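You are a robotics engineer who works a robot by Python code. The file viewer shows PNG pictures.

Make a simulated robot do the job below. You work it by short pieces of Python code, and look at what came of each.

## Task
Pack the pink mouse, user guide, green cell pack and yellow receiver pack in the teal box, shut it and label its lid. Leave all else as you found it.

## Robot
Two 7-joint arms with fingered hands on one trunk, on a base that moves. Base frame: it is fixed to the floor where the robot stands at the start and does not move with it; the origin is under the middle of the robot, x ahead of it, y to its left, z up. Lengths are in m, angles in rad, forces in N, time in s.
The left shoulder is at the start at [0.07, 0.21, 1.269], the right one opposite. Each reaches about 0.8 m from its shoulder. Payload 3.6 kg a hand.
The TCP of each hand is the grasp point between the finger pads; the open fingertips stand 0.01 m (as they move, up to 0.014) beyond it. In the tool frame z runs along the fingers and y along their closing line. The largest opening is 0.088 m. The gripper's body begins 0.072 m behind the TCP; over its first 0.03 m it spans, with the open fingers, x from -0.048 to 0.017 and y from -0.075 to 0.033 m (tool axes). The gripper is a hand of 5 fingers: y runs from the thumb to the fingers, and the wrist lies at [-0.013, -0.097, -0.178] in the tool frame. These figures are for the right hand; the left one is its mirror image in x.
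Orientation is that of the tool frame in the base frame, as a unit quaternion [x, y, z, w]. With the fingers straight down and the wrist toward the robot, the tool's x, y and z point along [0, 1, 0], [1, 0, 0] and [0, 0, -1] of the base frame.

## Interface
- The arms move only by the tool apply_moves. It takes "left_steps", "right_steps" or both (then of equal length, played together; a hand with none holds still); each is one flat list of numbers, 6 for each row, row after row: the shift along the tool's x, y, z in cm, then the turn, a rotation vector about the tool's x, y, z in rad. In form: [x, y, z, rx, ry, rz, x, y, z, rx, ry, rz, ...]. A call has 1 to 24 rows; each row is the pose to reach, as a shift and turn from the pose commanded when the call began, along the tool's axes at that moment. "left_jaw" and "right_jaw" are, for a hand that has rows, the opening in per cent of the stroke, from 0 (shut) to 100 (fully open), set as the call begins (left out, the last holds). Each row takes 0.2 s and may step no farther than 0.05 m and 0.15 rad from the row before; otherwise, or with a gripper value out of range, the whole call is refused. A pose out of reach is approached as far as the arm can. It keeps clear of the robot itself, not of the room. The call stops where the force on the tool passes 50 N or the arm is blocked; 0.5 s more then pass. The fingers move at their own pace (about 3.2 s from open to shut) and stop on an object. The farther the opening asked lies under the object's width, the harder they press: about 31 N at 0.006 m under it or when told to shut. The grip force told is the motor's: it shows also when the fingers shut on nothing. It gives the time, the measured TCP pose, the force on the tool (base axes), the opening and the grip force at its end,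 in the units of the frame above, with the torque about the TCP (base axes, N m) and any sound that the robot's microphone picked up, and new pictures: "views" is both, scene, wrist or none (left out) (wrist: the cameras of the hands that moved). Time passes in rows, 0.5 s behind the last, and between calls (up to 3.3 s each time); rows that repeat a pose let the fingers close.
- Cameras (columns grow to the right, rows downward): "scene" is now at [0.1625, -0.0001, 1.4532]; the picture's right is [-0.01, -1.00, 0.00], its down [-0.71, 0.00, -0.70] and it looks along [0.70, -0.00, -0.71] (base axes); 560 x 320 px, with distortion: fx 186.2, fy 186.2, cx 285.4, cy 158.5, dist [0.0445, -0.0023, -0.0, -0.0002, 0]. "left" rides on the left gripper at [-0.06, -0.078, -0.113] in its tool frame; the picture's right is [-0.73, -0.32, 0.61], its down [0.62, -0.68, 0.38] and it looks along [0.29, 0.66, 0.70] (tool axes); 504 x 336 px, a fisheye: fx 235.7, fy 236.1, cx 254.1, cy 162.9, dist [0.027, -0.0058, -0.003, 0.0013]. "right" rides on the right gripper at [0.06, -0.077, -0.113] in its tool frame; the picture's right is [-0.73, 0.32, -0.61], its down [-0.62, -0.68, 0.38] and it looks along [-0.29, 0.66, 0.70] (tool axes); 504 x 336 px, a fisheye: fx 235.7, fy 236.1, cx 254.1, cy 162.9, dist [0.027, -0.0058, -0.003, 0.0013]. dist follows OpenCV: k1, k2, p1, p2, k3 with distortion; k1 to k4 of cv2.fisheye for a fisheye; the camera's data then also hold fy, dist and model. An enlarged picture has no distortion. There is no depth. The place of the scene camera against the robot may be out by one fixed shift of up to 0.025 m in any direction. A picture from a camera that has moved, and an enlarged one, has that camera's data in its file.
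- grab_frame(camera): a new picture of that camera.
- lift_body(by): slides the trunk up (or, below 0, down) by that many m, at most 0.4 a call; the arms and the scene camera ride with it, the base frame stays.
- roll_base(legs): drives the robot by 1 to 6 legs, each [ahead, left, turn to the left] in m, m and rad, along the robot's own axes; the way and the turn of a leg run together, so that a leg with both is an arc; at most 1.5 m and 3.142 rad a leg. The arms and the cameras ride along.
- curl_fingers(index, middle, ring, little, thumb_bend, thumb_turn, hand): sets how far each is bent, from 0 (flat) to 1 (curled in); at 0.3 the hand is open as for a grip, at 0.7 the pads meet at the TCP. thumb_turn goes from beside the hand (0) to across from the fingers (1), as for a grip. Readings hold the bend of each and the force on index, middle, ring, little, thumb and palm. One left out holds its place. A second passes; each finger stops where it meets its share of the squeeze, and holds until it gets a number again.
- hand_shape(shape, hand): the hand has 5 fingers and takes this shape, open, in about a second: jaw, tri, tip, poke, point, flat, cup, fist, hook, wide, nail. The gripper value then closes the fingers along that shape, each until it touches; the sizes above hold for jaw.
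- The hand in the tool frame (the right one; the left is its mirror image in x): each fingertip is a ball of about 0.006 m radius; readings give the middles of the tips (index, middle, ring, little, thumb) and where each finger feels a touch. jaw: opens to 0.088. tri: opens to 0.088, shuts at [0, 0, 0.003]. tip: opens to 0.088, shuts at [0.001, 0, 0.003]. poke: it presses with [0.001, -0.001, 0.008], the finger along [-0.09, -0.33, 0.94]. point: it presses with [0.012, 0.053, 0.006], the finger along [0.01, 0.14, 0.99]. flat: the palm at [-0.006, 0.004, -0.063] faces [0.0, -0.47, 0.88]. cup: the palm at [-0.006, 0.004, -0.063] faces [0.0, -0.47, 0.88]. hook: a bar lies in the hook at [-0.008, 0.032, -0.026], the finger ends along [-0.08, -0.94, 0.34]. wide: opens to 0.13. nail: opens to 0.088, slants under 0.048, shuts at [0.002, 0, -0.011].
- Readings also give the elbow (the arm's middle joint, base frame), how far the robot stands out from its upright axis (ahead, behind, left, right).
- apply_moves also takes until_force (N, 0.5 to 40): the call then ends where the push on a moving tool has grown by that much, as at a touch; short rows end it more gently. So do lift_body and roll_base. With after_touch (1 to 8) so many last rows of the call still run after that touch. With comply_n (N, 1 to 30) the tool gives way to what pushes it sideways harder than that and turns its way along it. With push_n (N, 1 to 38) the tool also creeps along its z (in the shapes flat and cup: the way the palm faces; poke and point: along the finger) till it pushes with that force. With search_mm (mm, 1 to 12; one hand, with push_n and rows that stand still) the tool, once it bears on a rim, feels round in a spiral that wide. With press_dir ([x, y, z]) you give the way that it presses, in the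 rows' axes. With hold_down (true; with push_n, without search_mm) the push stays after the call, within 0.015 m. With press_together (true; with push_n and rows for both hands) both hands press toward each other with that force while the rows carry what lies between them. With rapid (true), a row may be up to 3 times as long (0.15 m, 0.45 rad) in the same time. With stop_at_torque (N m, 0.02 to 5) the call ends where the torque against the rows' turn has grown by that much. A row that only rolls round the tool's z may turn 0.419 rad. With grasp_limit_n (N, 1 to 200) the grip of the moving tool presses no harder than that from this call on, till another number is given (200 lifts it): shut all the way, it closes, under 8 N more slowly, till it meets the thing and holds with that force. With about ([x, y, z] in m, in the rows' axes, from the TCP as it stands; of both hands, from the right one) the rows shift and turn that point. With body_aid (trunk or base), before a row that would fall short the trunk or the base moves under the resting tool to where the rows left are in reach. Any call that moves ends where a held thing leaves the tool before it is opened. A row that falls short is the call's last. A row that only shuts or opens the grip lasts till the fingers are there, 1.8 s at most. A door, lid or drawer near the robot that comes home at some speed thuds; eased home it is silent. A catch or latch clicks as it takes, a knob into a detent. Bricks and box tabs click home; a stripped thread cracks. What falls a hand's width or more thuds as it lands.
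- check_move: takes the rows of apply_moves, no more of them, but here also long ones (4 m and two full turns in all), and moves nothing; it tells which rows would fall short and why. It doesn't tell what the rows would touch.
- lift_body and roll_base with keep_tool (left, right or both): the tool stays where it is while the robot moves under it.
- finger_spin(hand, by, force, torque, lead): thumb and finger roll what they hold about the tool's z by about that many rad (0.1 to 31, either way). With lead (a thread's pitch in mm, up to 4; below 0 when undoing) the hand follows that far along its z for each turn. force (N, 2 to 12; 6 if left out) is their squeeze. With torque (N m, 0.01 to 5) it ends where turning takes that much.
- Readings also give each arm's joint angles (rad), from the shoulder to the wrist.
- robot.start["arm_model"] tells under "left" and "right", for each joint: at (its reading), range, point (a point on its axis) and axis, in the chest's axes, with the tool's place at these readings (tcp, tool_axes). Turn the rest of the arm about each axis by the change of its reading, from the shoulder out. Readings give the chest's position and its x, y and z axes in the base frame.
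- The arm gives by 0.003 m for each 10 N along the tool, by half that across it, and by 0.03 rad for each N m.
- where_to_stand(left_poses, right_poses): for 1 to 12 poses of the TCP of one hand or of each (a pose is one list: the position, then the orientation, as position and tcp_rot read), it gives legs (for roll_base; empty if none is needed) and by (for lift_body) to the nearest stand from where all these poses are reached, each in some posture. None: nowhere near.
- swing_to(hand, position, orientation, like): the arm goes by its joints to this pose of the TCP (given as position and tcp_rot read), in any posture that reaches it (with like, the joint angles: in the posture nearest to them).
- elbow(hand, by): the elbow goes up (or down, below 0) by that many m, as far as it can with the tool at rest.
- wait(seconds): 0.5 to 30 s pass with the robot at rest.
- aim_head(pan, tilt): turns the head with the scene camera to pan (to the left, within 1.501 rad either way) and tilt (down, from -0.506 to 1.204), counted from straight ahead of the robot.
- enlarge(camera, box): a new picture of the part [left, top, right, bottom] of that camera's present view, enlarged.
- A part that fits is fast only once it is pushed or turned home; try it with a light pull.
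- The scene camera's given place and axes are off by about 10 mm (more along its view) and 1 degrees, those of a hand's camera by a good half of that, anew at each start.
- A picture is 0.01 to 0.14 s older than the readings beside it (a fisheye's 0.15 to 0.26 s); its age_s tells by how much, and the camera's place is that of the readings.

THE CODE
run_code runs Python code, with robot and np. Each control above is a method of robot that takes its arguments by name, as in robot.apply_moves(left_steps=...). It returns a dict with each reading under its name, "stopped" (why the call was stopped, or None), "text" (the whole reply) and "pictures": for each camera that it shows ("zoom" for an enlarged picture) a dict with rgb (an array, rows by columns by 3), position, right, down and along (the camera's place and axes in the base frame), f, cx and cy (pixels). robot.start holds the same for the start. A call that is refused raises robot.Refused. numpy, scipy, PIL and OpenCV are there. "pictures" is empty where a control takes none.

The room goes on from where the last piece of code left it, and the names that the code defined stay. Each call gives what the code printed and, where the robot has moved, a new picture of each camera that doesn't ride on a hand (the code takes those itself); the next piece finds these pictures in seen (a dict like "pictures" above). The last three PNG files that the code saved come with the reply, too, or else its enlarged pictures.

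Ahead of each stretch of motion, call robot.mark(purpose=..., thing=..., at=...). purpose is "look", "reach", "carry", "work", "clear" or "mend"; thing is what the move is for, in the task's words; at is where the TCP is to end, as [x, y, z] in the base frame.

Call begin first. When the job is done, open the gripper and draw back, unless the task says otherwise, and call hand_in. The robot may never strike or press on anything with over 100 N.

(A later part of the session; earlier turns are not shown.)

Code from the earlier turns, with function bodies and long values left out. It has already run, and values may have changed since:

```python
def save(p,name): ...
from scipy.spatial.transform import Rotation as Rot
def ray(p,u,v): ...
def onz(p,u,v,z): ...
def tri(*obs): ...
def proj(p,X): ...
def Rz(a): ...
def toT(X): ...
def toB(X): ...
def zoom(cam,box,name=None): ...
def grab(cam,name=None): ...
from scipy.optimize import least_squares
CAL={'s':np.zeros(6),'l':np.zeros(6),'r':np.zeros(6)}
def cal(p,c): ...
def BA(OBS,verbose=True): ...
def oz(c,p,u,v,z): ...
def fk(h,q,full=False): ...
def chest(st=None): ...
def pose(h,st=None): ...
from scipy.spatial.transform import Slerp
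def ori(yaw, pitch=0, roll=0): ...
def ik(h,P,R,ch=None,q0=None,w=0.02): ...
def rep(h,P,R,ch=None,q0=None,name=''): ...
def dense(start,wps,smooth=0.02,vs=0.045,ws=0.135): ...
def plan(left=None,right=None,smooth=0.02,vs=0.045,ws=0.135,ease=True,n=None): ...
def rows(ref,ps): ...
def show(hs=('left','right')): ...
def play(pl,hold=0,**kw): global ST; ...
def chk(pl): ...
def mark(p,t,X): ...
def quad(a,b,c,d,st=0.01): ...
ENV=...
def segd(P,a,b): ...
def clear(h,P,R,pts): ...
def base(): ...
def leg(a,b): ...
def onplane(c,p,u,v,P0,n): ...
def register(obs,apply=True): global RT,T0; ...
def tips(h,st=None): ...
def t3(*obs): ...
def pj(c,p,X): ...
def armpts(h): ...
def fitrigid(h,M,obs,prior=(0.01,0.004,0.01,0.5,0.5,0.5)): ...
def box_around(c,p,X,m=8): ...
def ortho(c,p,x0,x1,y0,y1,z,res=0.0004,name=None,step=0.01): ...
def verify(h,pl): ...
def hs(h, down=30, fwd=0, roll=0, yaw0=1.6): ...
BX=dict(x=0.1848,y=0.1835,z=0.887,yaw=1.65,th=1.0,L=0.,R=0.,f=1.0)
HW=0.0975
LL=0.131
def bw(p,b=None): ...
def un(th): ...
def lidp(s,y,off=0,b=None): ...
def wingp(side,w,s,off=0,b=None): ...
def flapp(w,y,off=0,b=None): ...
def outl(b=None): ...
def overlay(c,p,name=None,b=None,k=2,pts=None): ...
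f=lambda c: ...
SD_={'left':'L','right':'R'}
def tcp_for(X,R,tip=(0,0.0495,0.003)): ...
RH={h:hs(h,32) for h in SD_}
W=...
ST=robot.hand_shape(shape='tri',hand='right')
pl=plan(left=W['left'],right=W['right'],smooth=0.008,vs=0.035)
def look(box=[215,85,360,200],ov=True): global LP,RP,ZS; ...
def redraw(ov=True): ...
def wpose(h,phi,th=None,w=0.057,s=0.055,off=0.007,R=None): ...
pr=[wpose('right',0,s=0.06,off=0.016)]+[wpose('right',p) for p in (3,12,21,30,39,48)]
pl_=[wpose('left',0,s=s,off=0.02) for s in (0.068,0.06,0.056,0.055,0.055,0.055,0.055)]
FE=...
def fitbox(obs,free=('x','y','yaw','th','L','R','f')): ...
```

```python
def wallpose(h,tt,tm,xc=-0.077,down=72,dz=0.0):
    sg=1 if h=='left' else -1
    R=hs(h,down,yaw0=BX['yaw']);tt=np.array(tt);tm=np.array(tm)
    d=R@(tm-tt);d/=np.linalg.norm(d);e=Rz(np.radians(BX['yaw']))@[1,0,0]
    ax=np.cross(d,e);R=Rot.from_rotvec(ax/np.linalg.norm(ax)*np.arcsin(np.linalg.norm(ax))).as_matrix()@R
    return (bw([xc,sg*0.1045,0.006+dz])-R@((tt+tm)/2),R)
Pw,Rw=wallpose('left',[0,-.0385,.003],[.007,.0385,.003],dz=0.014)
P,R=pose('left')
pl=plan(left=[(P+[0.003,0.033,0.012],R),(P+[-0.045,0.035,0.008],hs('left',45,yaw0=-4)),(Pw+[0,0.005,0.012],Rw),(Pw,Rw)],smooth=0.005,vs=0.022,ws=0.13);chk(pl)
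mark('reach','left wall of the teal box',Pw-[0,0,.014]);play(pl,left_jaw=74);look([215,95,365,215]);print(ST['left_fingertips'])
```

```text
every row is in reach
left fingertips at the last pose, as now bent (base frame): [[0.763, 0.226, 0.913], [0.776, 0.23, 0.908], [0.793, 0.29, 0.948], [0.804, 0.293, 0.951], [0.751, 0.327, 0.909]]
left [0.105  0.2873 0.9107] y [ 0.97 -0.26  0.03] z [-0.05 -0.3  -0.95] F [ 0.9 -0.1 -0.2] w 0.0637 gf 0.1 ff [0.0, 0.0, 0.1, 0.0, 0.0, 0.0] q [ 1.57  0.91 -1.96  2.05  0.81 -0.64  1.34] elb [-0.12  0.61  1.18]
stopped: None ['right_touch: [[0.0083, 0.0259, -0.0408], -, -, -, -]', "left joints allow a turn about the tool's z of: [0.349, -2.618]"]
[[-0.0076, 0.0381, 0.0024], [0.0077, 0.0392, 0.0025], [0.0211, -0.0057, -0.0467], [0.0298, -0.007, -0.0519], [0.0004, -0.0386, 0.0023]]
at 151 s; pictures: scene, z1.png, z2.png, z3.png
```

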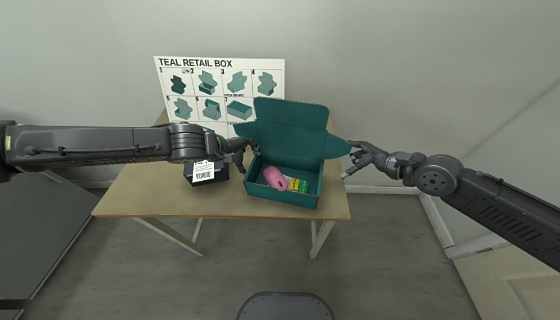

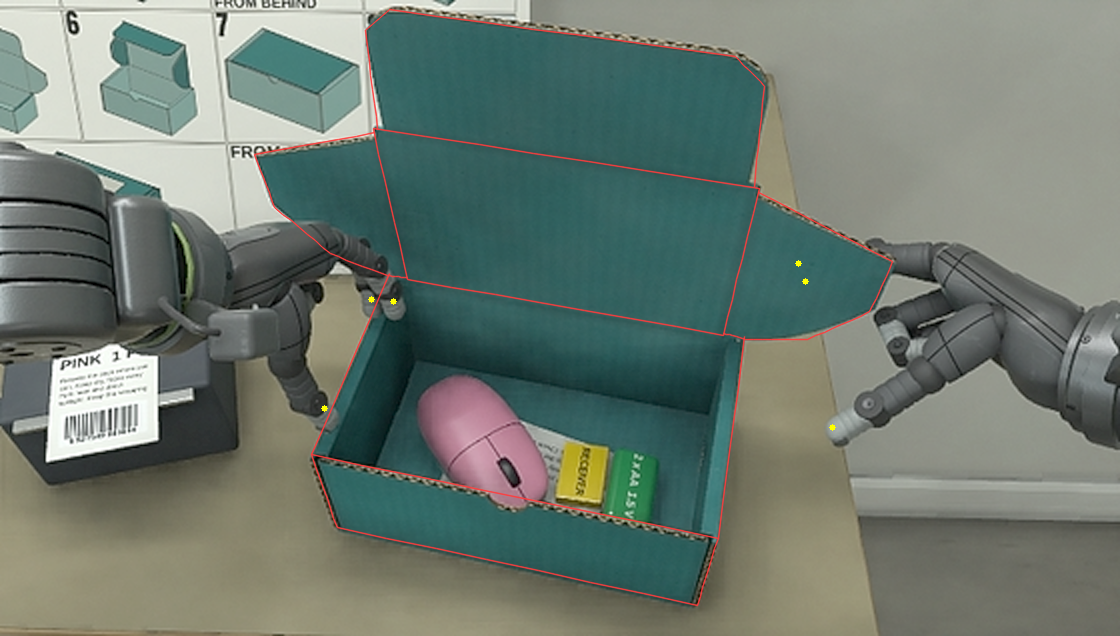

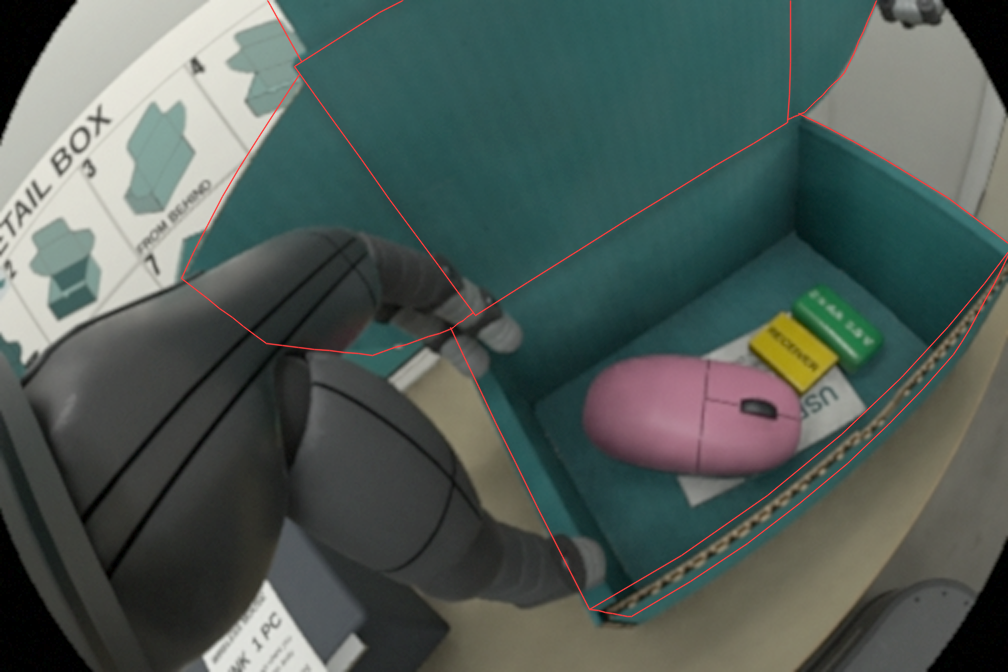

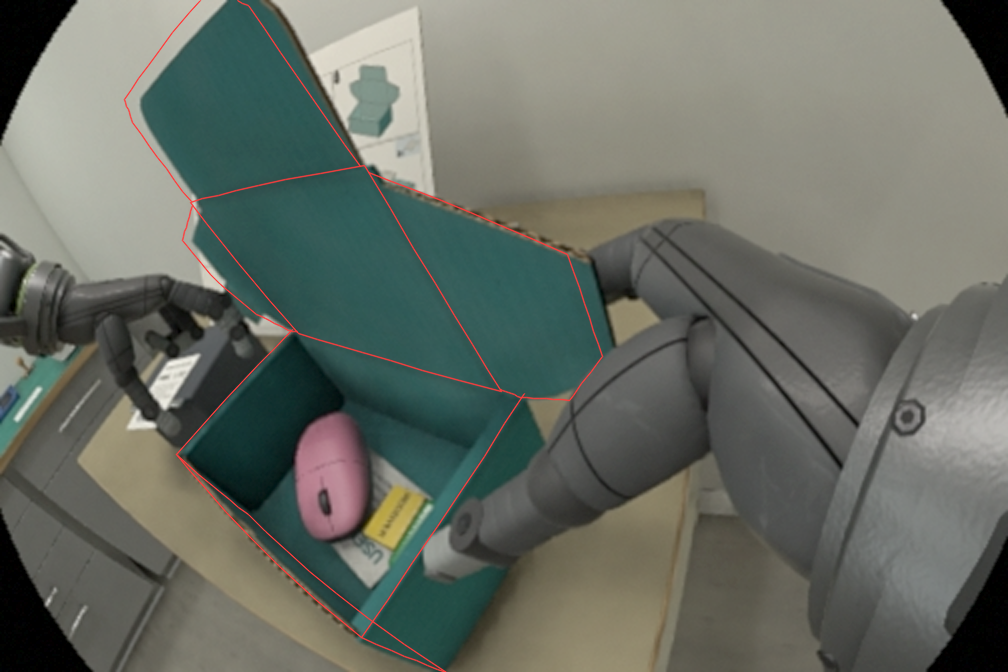

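```python
P,R=pose('left')
mark('work','left wall of the teal box',P-[0,0,.014])
play({'left':[(P-[0,0,z],R) for z in (0.005,0.009,0.012,0.015,0.018)]},until_force=4)
dn=[float(x) for x in R.T@[0,0,-1]]
ST=robot.apply_moves(left_steps=[0]*6*3,push_n=12,hold_down=True,press_dir=dn);show(['left']);print(tips('left')[[0,1,4]])
if tips('left')[4][2]>0.887 and tips('left')[1][2]>0.885:
    RH['right']=hs('right',32,-8,yaw0=BX['yaw']);R0_=pose('right')[1];Sl=Slerp([0,1],Rot.from_matrix([R0_,RH['right']]))
    BX['th']=5
    pr=[wpose('right',p,w=w,s=0.056,off=o,R=Sl(f).as_matrix()) for p,w,o,f in [(5,.042,.015,.3),(6,.052,.012,.65),(10,.058,.009,1),(18,.058,.008,1),(26,.058,.008,1),(34,.058,.008,1),(42,.058,.008,1)]]
    mark('work','right wing of the teal box lid',pr[-1][0])
    play({'right':pr});show(['left']);BX['R']=42
look([215,95,365,215])
```

```text
left [0.1051 0.2879 0.8986] y [ 0.97 -0.26  0.03] z [-0.05 -0.3  -0.95] F [-0.6  0.2  1.8] w 0.064 gf 0.1 ff [0.1, 1.7, 0.0, 0.0, 0.0, 0.0] q [ 1.52  0.91 -1.95  2.03  0.76 -0.63  1.36] elb [-0.12  0.61  1.17]
stopped: stopped in row 5 (left hand): the force on the tool changed by as much as was asked; the commanded pose now lies on the row's line, as far along as the tool got ['left_touch: [-, [0.0103, 0.0387, 0.0103], -, -, -]', "left joints allow a turn about the tool's z of: [0.524, -2.793]", "stopped in row 5 (left hand): the force on the tool changed by as much as was asked; the commanded pose now lies on the row's line, as far along as the tool got"]
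left [0.105  0.2868 0.8972] y [ 0.97 -0.26  0.03] z [-0.05 -0.3  -0.95] F [-1.   0.8 11. ] w 0.0639 gf 0.0 ff [0.0, 6.6, 0.0, 0.1, 3.7, 0.0] q [ 1.52  0.91 -1.95  2.03  0.76 -0.63  1.36] elb [-0.12  0.61  1.17]
stopped: None ['left_mean force: [-0.4, 0.38, 6.68]', 'left_touch: [-, [0.0107, 0.0389, 0.0105], -, -, [0.006, -0.0428, 0.0082]]', 'right_mean force: [0.67, -0.1, 0.26]', 'right_touch: [[0.009, 0.0263, -0.0422], -, -, -, -]', "left joints allow a turn about the tool's z of: [0.524, -2.793]"]
[[0.1397 0.2692 0.8985]
 [0.1428 0.2821 0.8934]
 [0.0677 0.2964 0.8936]]
right [0.051  0.0328 0.9414] y [ 1.   -0.04 -0.  ] z [ 0.03  0.85 -0.53] F [ 0.7 -2.3 -0.1] w 0.0869 gf 0.0 ff [2.0, 0.1, 0.0, 0.1, 0.0, 0.0] q [ 0.08  1.2  -0.52  2.24  0.94 -0.36  1.29] elb [-0.27 -0.32  1.07]
stopped: None ['left_touch: [-, [0.0097, 0.028, 0.0077], -, -, [0.0031, -0.0315, 0.0081]]', 'right_touch: [[0.0089, 0.0439, 0.0057], -, -, -, -]', "right joints allow a turn about the tool's z of: [3.142, -0.175]"]
left [0.1044 0.2863 0.8967] y [ 0.97 -0.26  0.03] z [-0.05 -0.3  -0.95] F [-1.1  0.9  8.4] w 0.0477 gf 2.2 ff [0.1, 8.1, 0.1, 0.0, 1.0, 0.0] q [ 1.52  0.91 -1.94  2.03  0.75 -0.63  1.36] elb [-0.12  0.61  1.17]
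stopped: None ['left_touch: [-, [0.0097, 0.028, 0.0077], -, -, [0.0031, -0.0315, 0.0081]]', 'right_touch: [[0.0089, 0.0439, 0.0057], -, -, -, -]', "right joints allow a turn about the tool's z of: [3.142, -0.175]"]
at 156 s; pictures: scene, z1.png, z2.png, z3.png
```

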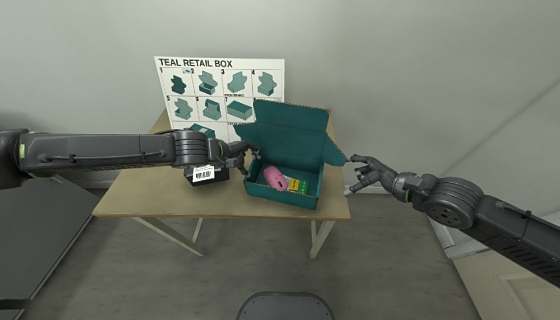

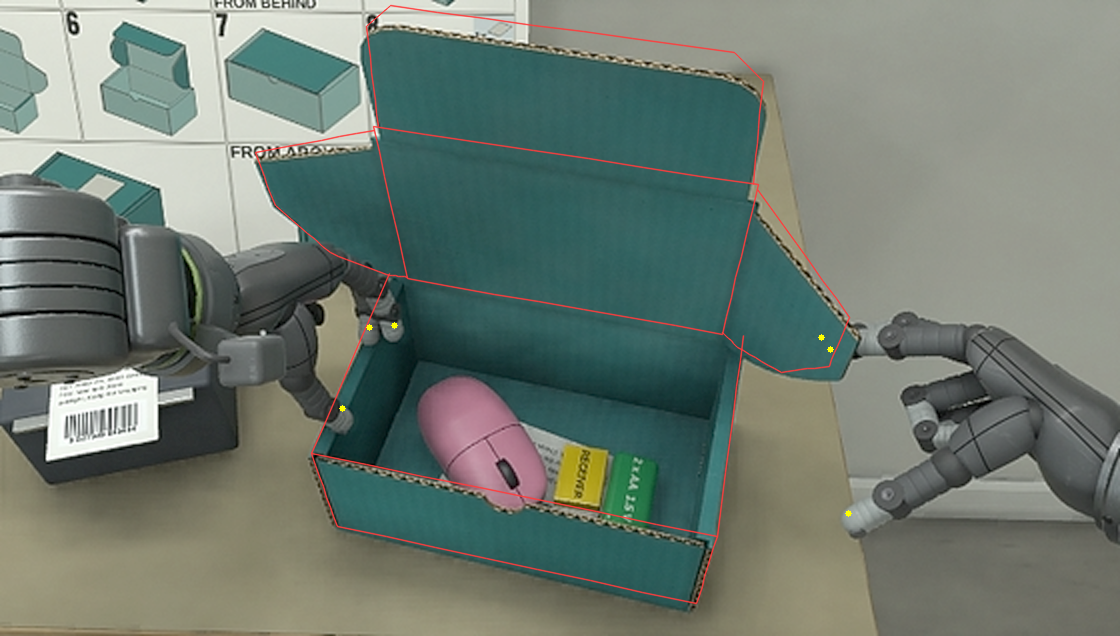

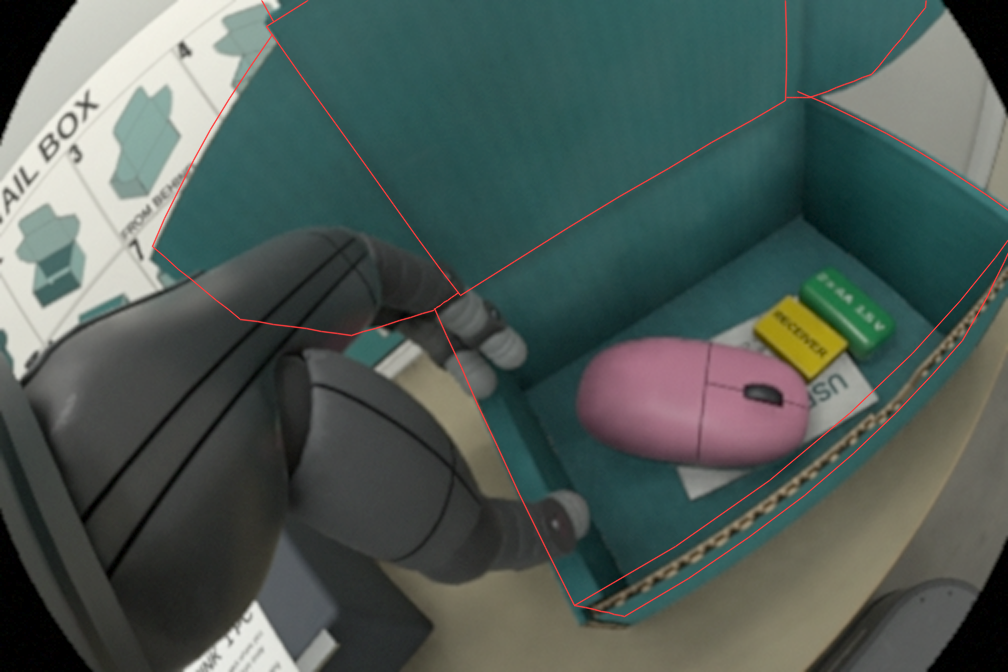

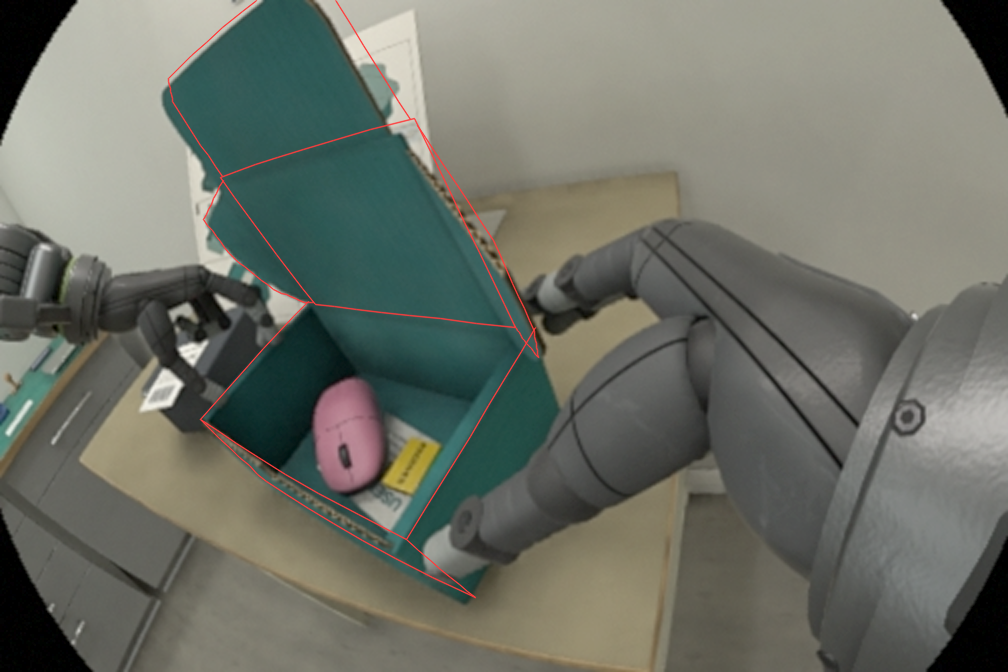

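```python
BX['yaw']=-10.6;BX['x']=0.1612;BX['y']=0.1735
pr=[wpose('right',p,th=5,w=0.057,s=0.06,off=0.009) for p in (52,63,74,85,96,106,114,116)]
mark('work','right wing of the teal box lid',pr[-1][0])
play({'right':pr});BX['R']=112
ZS=zoom('scene',[215,95,365,215]);overlay('s',ZS,'z0.png',pts=tips('right')[[0,1]]);ZSa=ZS
pr=[wpose('right',p,th=5,w=0.057,s=0.06,off=0.009) for p in (105,90,75,65)]
mark('clear','right wing of the teal box lid',pr[-1][0])
play({'right':pr});show(['left']);BX['R']=90
ZS=zoom('scene',[215,95,365,215]);LP=grab('left');RP=grab('right');overlay('s',ZS,'z1.png',pts=tips('right')[[0,1]]);overlay('r',RP,'z3.png');
```

```text
right [0.0373 0.1048 0.9427] y [ 1.   -0.03  0.  ] z [ 0.03  0.85 -0.53] F [-0.4 -0.7  0.7] w 0.0869 gf 0.1 ff [1.0, 0.0, 0.0, 0.0, 0.1, 0.0] q [ 0.1   0.89 -0.53  2.32  0.65 -0.65  1.4 ] elb [-0.26 -0.27  0.99]
stopped: None ['left_touch: [-, [0.0099, 0.0288, 0.0081], -, -, [0.0029, -0.0393, 0.0076]]', 'right_touch: [[0.0103, 0.0531, 0.0069], -, -, -, -]', "right joints allow a turn about the tool's z of: [2.967, -5.934]"]
right [0.0366 0.0574 0.9448] y [ 1.   -0.04  0.  ] z [ 0.03  0.84 -0.53] F [ 0.9 -0.7 -0.1] w 0.0883 gf 0.0 ff [0.2, 0.0, 0.0, 0.0, 0.0, 0.1] q [ 0.03  1.09 -0.46  2.31  0.8  -0.48  1.36] elb [-0.27 -0.31  1.04]
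stopped: None ['left_touch: [-, [0.0099, 0.0275, 0.008], -, -, [0.0026, -0.0403, 0.0077]]', "right joints allow a turn about the tool's z of: [2.967, -0.349]"]
left [0.1039 0.2864 0.8963] y [ 0.97 -0.26  0.04] z [-0.04 -0.3  -0.95] F [-2.5  0.  11.8] w 0.0602 gf 0.6 ff [0.0, 10.9, 0.1, 0.0, 2.1, 0.0] q [ 1.51  0.91 -1.94  2.03  0.74 -0.63  1.37] elb [-0.12  0.61  1.16]
stopped: None ['left_touch: [-, [0.0099, 0.0275, 0.008], -, -, [0.0026, -0.0403, 0.0077]]', "right joints allow a turn about the tool's z of: [2.967, -0.349]"]
at 160 s; pictures: scene, z0.png, z1.png, z3.png
```

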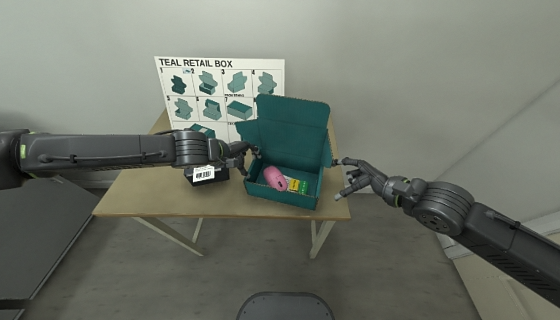

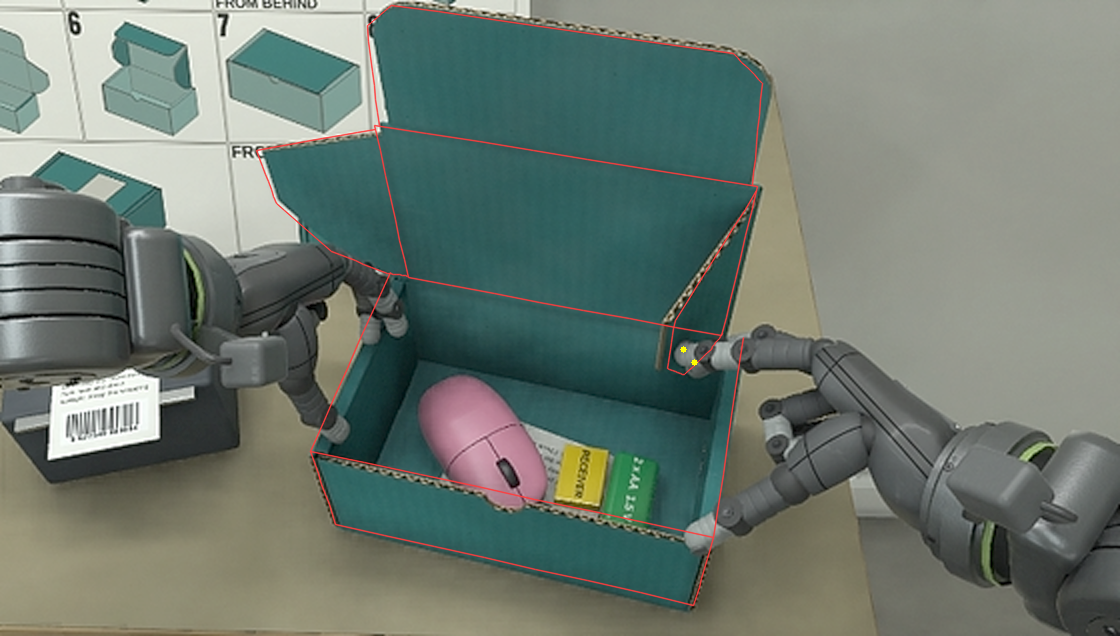

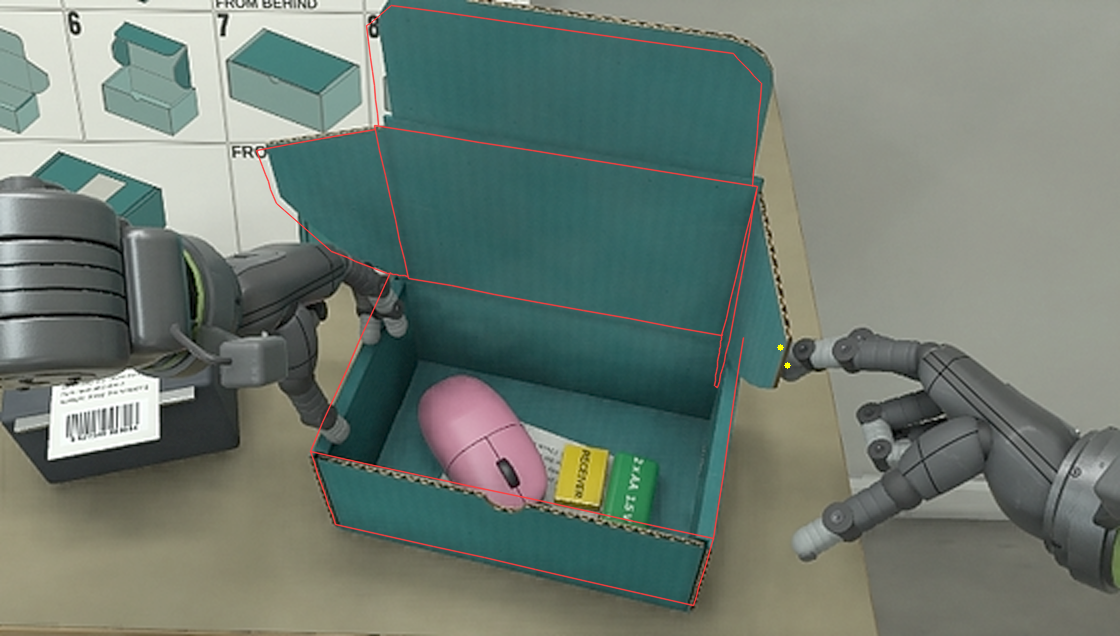

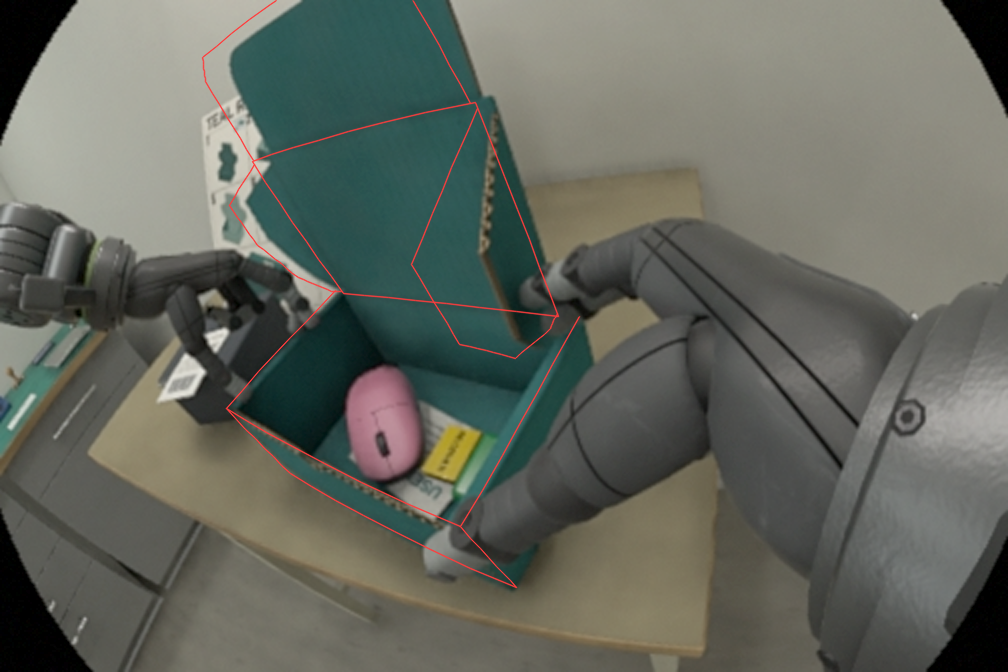

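```python
def rr(h,fwd): return hs(h,32,fwd,yaw0=BX['yaw'])
BX['x']=0.1618;BX['y']=0.1725
pr=[wpose('right',p,th=t,w=0.055,s=0.062,off=0.009,R=rr('right',f)) for p,f,t in [(78,-4,3),(98,3,3),(118,10,3),(136,17,2),(150,23,1),(160,27,0),(166,29,0),(167,29,0)]]
mark('work','right wing of the teal box lid',pr[-1][0])
play({'right':pr});BX['R']=165;BX['th']=0
ZS=zoom('scene',[215,95,365,215]);overlay('s',ZS,'z0.png',pts=tips('right')[[0,1]]);ZSa=ZS
pr=[wpose('right',p,th=2,w=0.057,s=0.062,off=0.009,R=rr('right',f)) for p,f in [(150,24),(125,17),(100,10),(80,3),(68,-2)]]
mark('clear','right wing of the teal box lid',pr[-1][0])
play({'right':pr});show(['left']);BX['R']=90;BX['th']=2
ZS=zoom('scene',[215,95,365,215]);LP=grab('left');RP=grab('right');overlay('s',ZS,'z1.png',pts=tips('right')[[0,1]]);overlay('r',RP,'z3.png');
```

```text
right [0.0917 0.1602 0.9531] y [ 0.77 -0.63  0.  ] z [ 0.54  0.66 -0.53] F [-1.5 -1.   0.1] w 0.085 gf 0.0 ff [0.8, 0.0, 0.0, 0.0, 0.1, 0.0] q [ 0.04  0.14 -0.61  2.27 -0.39 -1.21  1.71] elb [-0.27 -0.06  0.88]
stopped: None ['left_touch: [-, [0.0102, 0.0287, 0.0079], -, -, [0.0021, -0.0398, 0.0089]]', 'right_touch: [[0.0122, 0.0486, 0.0077], -, -, -, -]', "right joints allow a turn about the tool's z of: [0.349, -6.109]"]
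right [0.0372 0.0607 0.9482] y [ 0.99 -0.15 -0.  ] z [ 0.13  0.84 -0.53] F [-0.7 -0.2  0.3] w 0.0858 gf 0.0 ff [0.0, 0.0, 0.0, 0.1, 0.0, 0.1] q [-0.08  0.97 -0.36  2.37  0.59 -0.61  1.5 ] elb [-0.29 -0.28  1.  ]
stopped: None ['left_touch: [-, [0.0095, 0.0281, 0.008], -, -, [0.002, -0.0402, 0.0094]]', "right joints allow a turn about the tool's z of: [2.967, -6.283]"]
left [0.1034 0.2871 0.8958] y [ 0.97 -0.25  0.04] z [-0.04 -0.3  -0.95] F [-3.7  0.1 12.2] w 0.0603 gf 0.8 ff [0.0, 11.0, 0.0, 0.1, 2.5, 0.0] q [ 1.51  0.91 -1.94  2.02  0.74 -0.63  1.36] elb [-0.12  0.61  1.16]
stopped: None ['left_touch: [-, [0.0095, 0.0281, 0.008], -, -, [0.002, -0.0402, 0.0094]]', "right joints allow a turn about the tool's z of: [2.967, -6.283]"]
at 164 s; pictures: scene, z0.png, z1.png, z3.png
```

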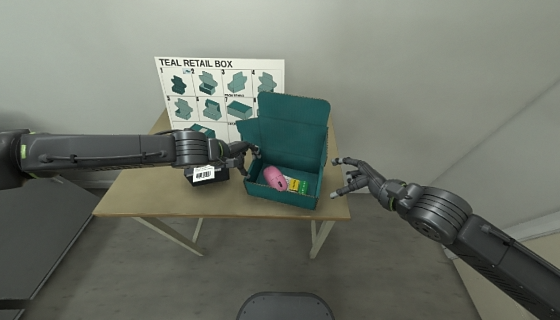

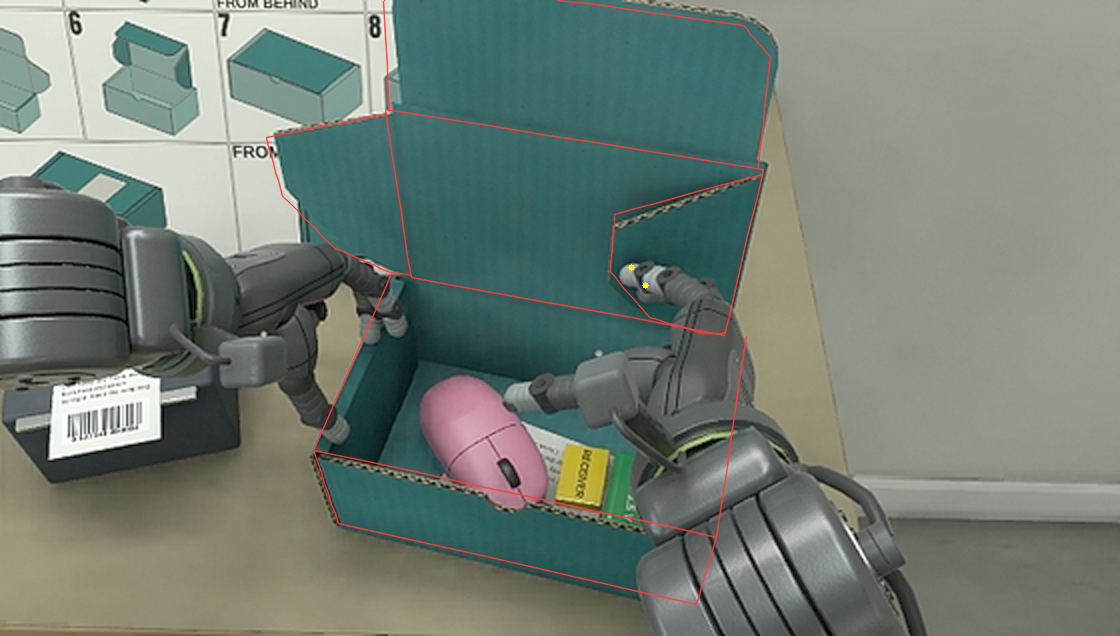

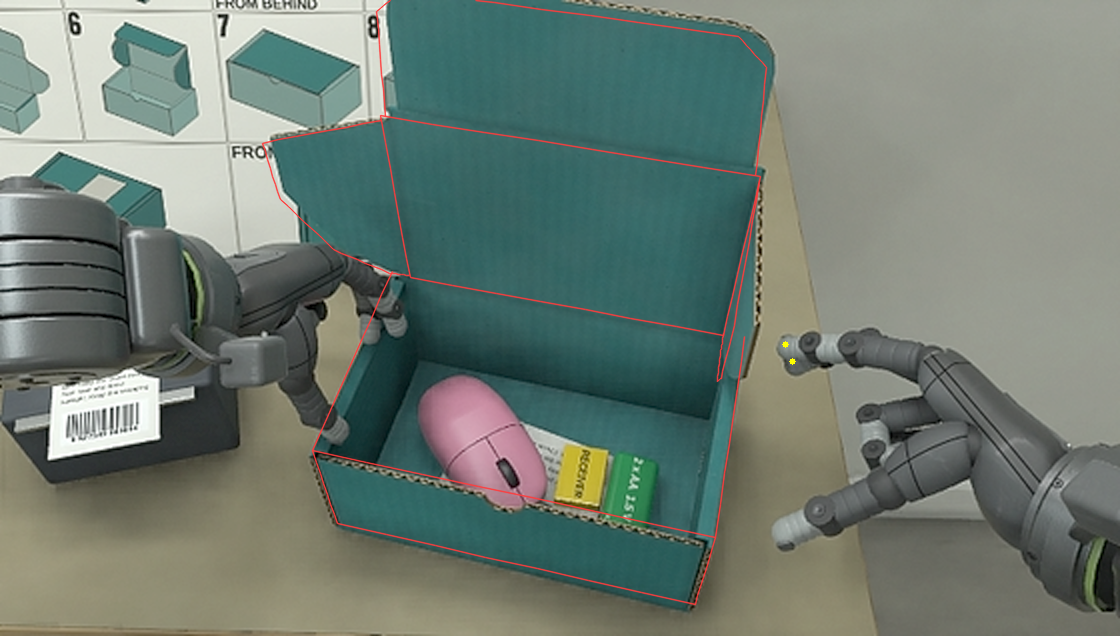

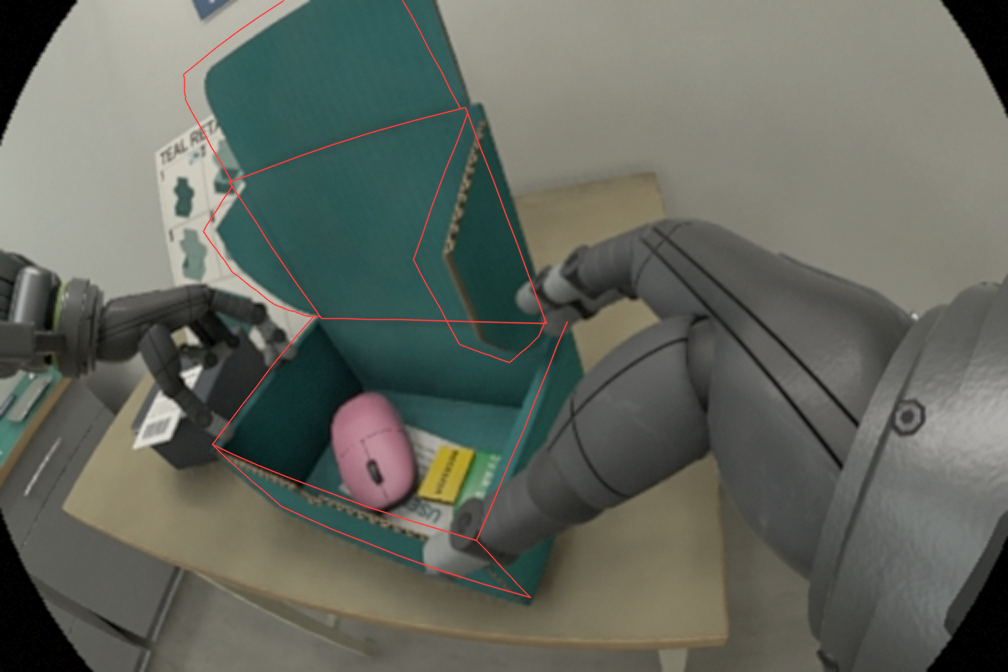

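```python
fitbox([('FLt','s',313,456),('FRt','s',713,543),('FRb','s',693,609),('FLb','s',336,526),('BLt','s',391,277),('lidL','s',385,117),('lidR','s',764,170),('wLt','s',271,137),('wRt','s',757,332),('wRb','s',743,377),('wRt','r',447,254),('wRb','r',482,340),('lidR','r',481,104),('FLt','r',212,444),('FRb','r',530,603)])
HS=[((0,.045,-.028),.009),((-.015,.02,-.065),.022),((-.035,.015,-.045),.015),((0,-.045,-.035),.011),((-.005,-.04,-.075),.02),((-.013,-.025,-.10),.035),((-.013,-.06,-.135),.042),((-.013,-.097,-.178),.045),((.06,-.082,-.12),.022)]
def hsph(h,P,R,op):
    m=np.array([1 if h=='right' else -1,1,1]);L=HS+[((.007,op/2+.006,.003),.007),((-.007,op/2+.006,.003),.007),((0,-op/2-.006,.003),.007)]
    return P+(np.array([a for a,b in L])*m)@R.T,np.array([b for a,b in L])
def hh(pl,pr,ol,orr):
    a,ra=hsph('left',*pl,ol);b,rb=hsph('right',*pr,orr);D=np.linalg.norm(a[:,None]-b[None],axis=2)-ra[:,None]-rb[None];return round(float(D.min()),3),np.unravel_index(D.argmin(),D.shape)
def boxcloud(b):
    o={'lid':quad(lidp(0,HW,0,b),lidp(LL,HW,0,b),lidp(LL,-HW,0,b),lidp(0,-HW,0,b),.004),'flap':quad(flapp(0,.095,0,b),flapp(.08,.085,0,b),flapp(.08,-.085,0,b),flapp(0,-.095,0,b),.004)}
    for sd in 'LR': o['w'+sd]=np.vstack([quad(wingp(sd,0,.002,0,b),wingp(sd,.046,.018,0,b),wingp(sd,.046,.111,0,b),wingp(sd,0,.128,0,b),.004),quad(wingp(sd,.071,.058,0,b),wingp(sd,.046,.018,0,b),wingp(sd,.046,.111,0,b),wingp(sd,.071,.102,0,b),.004)])
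    o['walls']=np.vstack([quad(*bw([[x0,y0,0],[x1,y1,0],[x1,y1,-.085],[x0,y0,-.085]],b),.004) for x0,y0,x1,y1 in [(0,.11,-.132,.11),(0,-.11,-.132,-.11),(0,.1,-.132,.1),(0,-.1,-.132,-.1),(-.131,.11,-.131,-.11)]])
    o['board']=ENV['board'];o['disp']=ENV['disp']+[0,0,.005];return o
def hb(h,p,op,b):
    a,ra=hsph(h,*p,op);o={}
    for k,E in boxcloud(b).items():
        D=np.linalg.norm(a[:,None]-E[None],axis=2).min(1)-ra
        for i in np.where(D<0.008)[0]: o[f'{k}:{i}']=round(float(D[i]),3)
    return o
b7=dict(BX,th=7)
Rb=hs('right',5,55,yaw0=BX['yaw']);pb=(tcp_for(lidp(0.106,0.0,-0.0075,b7),Rb,(0,0.021,0.003)),Rb)
rep('right',*pb);print(pb[0],hb('right',pb,.03,dict(b7,f=65)))
Rf=hs('left',45,0,yaw0=BX['yaw'])
def fpose(f,th=7,y=0.03,w=0.064,off=0.009,R=None,tip=(0.004,0.028,0.003)):
    R=Rf if R is None else R
    return (tcp_for(flapp(w,y,off,dict(BX,th=th,f=f)),R,tip),R)
for f_ in (0,30,65):
    p=fpose(f_);rep('left',*p);print(f_,p[0],hh(p,pb,.044,.03),hb('left',p,.044,dict(b7,f=f_)))
```

```text
{'x': 0.1595, 'y': 0.1718, 'z': 0.887, 'yaw': -10.8141, 'th': 0.4266, 'L': 0.1005, 'R': 81.8591, 'f': 2.0332} [-0.4 -0.6  1.  -0.1  0.9  0.2  0.4  0.3  0.4 -0.6 -0.3 -1.1 -0.2  1.7 -0.8 -0.4  0.4 -2.   0.1  1.1 -1.4 -0.4 -0.2  0.4 -1.8  0.3 -0.2  0.5 -0.1
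 -0.1]
 right [ 0.18 -0.01 -0.86  1.9  -1.18 -1.25  2.57] err 0.000 0.000 elb [-0.24 -0.01  0.89] wr [-0.07  0.21  0.99]
[0.1282 0.1936 0.9916] {'lid:9': -0.0, 'lid:10': 0.002}
 left [ 1.67  0.86 -1.65  1.98  1.43 -0.59  1.28] err 0.000 0.000 elb [-0.11  0.6   1.21] wr [0.05 0.36 1.2 ]
0 [0.1229 0.2086 1.0866] (0.073, (np.int64(10), np.int64(9))) {'flap:1': 0.004, 'flap:2': -0.012, 'flap:9': 0.003, 'flap:10': 0.002}
 left [ 1.7   0.94 -1.7   2.11  1.32 -0.57  1.4 ] err 0.000 0.000 elb [-0.13  0.62  1.21] wr [0.02 0.37 1.2 ]
30 [0.091  0.2147 1.0785] (0.045, (np.int64(3), np.int64(8))) {'flap:2': -0.009, 'flap:9': 0.007, 'flap:10': 0.001}
 left [ 1.66  0.99 -1.76  2.21  1.14 -0.53  1.53] err 0.000 0.000 elb [-0.14  0.63  1.2 ] wr [-0.01  0.37  1.17]
65 [0.0648 0.2197 1.0503] (0.016, (np.int64(3), np.int64(8))) {'flap:2': 0.001, 'flap:10': 0.0}
at 164 s; pictures: none, as the robot has not moved
```

```python
Rb=hs('right',0,52,yaw0=BX['yaw'])@Rot.from_euler('z',-8,degrees=True).as_matrix()@Rot.from_euler('y',5,degrees=True).as_matrix()
pb=(tcp_for(lidp(0.104,0.0,-0.0075,b7),Rb,(0,0.021,0.003)),Rb);rep('right',*pb);print(pb[0],pb[0]+Rb@[.06,-.082,-.12],hb('right',pb,.03,dict(b7,f=60)))
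Rf=hs('left',50,-5,yaw0=BX['yaw']);TF=(0.004,0.039,0.003)
for f_ in (0,30,60):
    p=fpose(f_,y=0.028,w=0.065,tip=TF);print(f_,p[0],hh(p,pb,.066,.03),hb('left',p,.066,dict(b7,f=f_)))
P,R=pose('left');Pr,Rr=pose('right')
p0=fpose(2,th=0.5,y=0.028,w=0.065,off=0.016,tip=TF);p1=fpose(2,th=0.5,y=0.05,w=0.102,off=0.016,tip=TF);p2=fpose(2,th=0.5,y=0.07,w=0.102,off=-0.03,tip=TF)
WL=[(P+[-0.005,0.003,0.05],R),p2,p1,p0]
WR=[(bw([-0.125,-0.05,0.075]),hs('right',20,25,yaw0=BX['yaw'])),(pb[0]-Rz(np.radians(BX['yaw']))@[0.04,0,0],Rb),pb]
pl=plan(left=WL,right=WR,smooth=0.008,vs=0.03,ws=0.12);chk(pl)
for a,b in zip(pl['left'],pl['right']): print(hh(a,b,.066,.06)[0],hb('left',a,.066,BX),hb('right',b,.05,BX))
```

```text
right [ 0.25  0.13 -0.97  1.81 -1.34 -1.19  2.85] err 0.000 0.001 elb [-0.22 -0.05  0.9 ] wr [-0.07  0.19  0.94]
[0.1276 0.1927 0.9861] [-0.0236  0.214   1.0236] {'lid:0': 0.008, 'lid:9': 0.001, 'lid:10': 0.001}
0 [0.1122 0.2116 1.0875] (0.076, (np.int64(10), np.int64(9))) {'flap:2': -0.006, 'flap:9': 0.002, 'flap:10': 0.002}
30 [0.0799 0.2178 1.0792] (0.056, (np.int64(11), np.int64(8))) {'flap:2': -0.004, 'flap:9': 0.006, 'flap:10': 0.001}
60 [0.0559 0.2224 1.0556] (0.025, (np.int64(11), np.int64(8))) {'flap:2': 0.004, 'flap:10': 0.0}
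every row is in reach
left fingertips at the last pose, as now bent (base frame): [[0.703, 0.17, 1.084], [0.714, 0.181, 1.077], [0.75, 0.221, 1.106], [0.76, 0.225, 1.104], [0.695, 0.244, 1.082]]
right fingertips at the last pose, as now bent (base frame): [[0.66, 0.175, 0.998], [0.661, 0.171, 0.985], [0.654, 0.242, 0.959], [0.649, 0.245, 0.948], [0.718, 0.253, 0.977]]
0.199 {} {'wR:9': 0.002}
0.185 {} {'wR:9': 0.002, 'wR:10': -0.0}
0.164 {} {'wR:0': 0.004}
0.141 {} {'wR:0': 0.007}
0.127 {} {}
0.123 {} {}
0.127 {} {}
0.139 {} {}
0.137 {} {}
0.127 {} {}
0.098 {'flap:2': 0.0} {}
0.082 {'flap:2': -0.011} {'lid:9': 0.007, 'lid:10': 0.005}
at 164 s; pictures: scene
```

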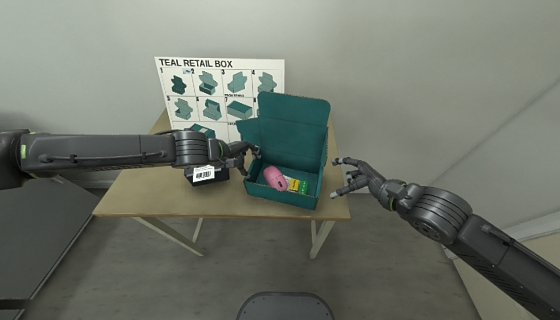

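```python
TF0=(0.004,0.047,0.003)
p0=fpose(2,th=0.5,y=0.028,w=0.066,off=0.014,tip=TF0);p1=fpose(2,th=0.5,y=0.045,w=0.105,off=0.014,tip=TF0);p2=fpose(2,th=0.5,y=0.07,w=0.105,off=-0.03,tip=TF0)
WL=[(P+[-0.008,0.003,0.05],R),p2,p1,p0]
WR=[(Pr+[-0.04,0.012,0.005],Rr),(bw([-0.135,-0.05,0.075]),hs('right',20,25,yaw0=BX['yaw'])),(pb[0]-Rz(np.radians(BX['yaw']))@[0.04,0,0],Rb),pb]
pl=plan(left=WL,right=WR,smooth=0.006,vs=0.027,ws=0.12)
print([(hb('left',a,.08,BX),hb('right',b,.05,BX)) for a,b in zip(pl['left'],pl['right'])])
mark('reach','front flap of the teal box lid',p0[0])
play(pl,left_jaw=93,right_jaw=34);look([215,60,365,215])
```

```text
[({}, {}), ({}, {}), ({}, {}), ({}, {}), ({}, {}), ({}, {}), ({}, {}), ({}, {}), ({}, {}), ({}, {}), ({}, {}), ({}, {}), ({'flap:2': 0.005, 'flap:9': 0.006, 'flap:10': 0.006}, {}), ({'flap:2': -0.002, 'flap:9': 0.006, 'flap:10': 0.006}, {'lid:9': 0.007, 'lid:10': 0.005})]
left [0.0956 0.2887 0.9531] y [ 0.96 -0.26  0.03] z [-0.06 -0.33 -0.94] F [-0.7  0.2  0.2] w 0.0785 gf 0.1 ff [0.0, 0.1, 0.0, 0.0, 0.0, 0.0] q [ 1.65  0.97 -1.92  2.12  0.96 -0.68  1.26] elb [-0.13  0.63  1.2 ]
right [0.0033 0.0838 0.9528] y [ 0.98 -0.21  0.  ] z [ 0.18  0.84 -0.51] F [-0.  -0.3 -0.2] w 0.0292 gf 0.0 ff [0.0, 0.1, 0.1, 0.0, 0.1, 0.0] q [-0.22  0.84 -0.33  2.51  0.35 -0.73  1.59] elb [-0.32 -0.26  0.98]
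stopped: None ['right hand out of reach, approached as far as the arm can: row 3 (row 3: joint 4 at its end (1 is at the shoulder); short by 0.006 m and 0.035 rad)', "left joints allow a turn about the tool's z of: [0.349, -2.618]", "right joints allow a turn about the tool's z of: [0.0, -5.236]"]
at 166 s; pictures: scene, z1.png, z2.png, z3.png
```

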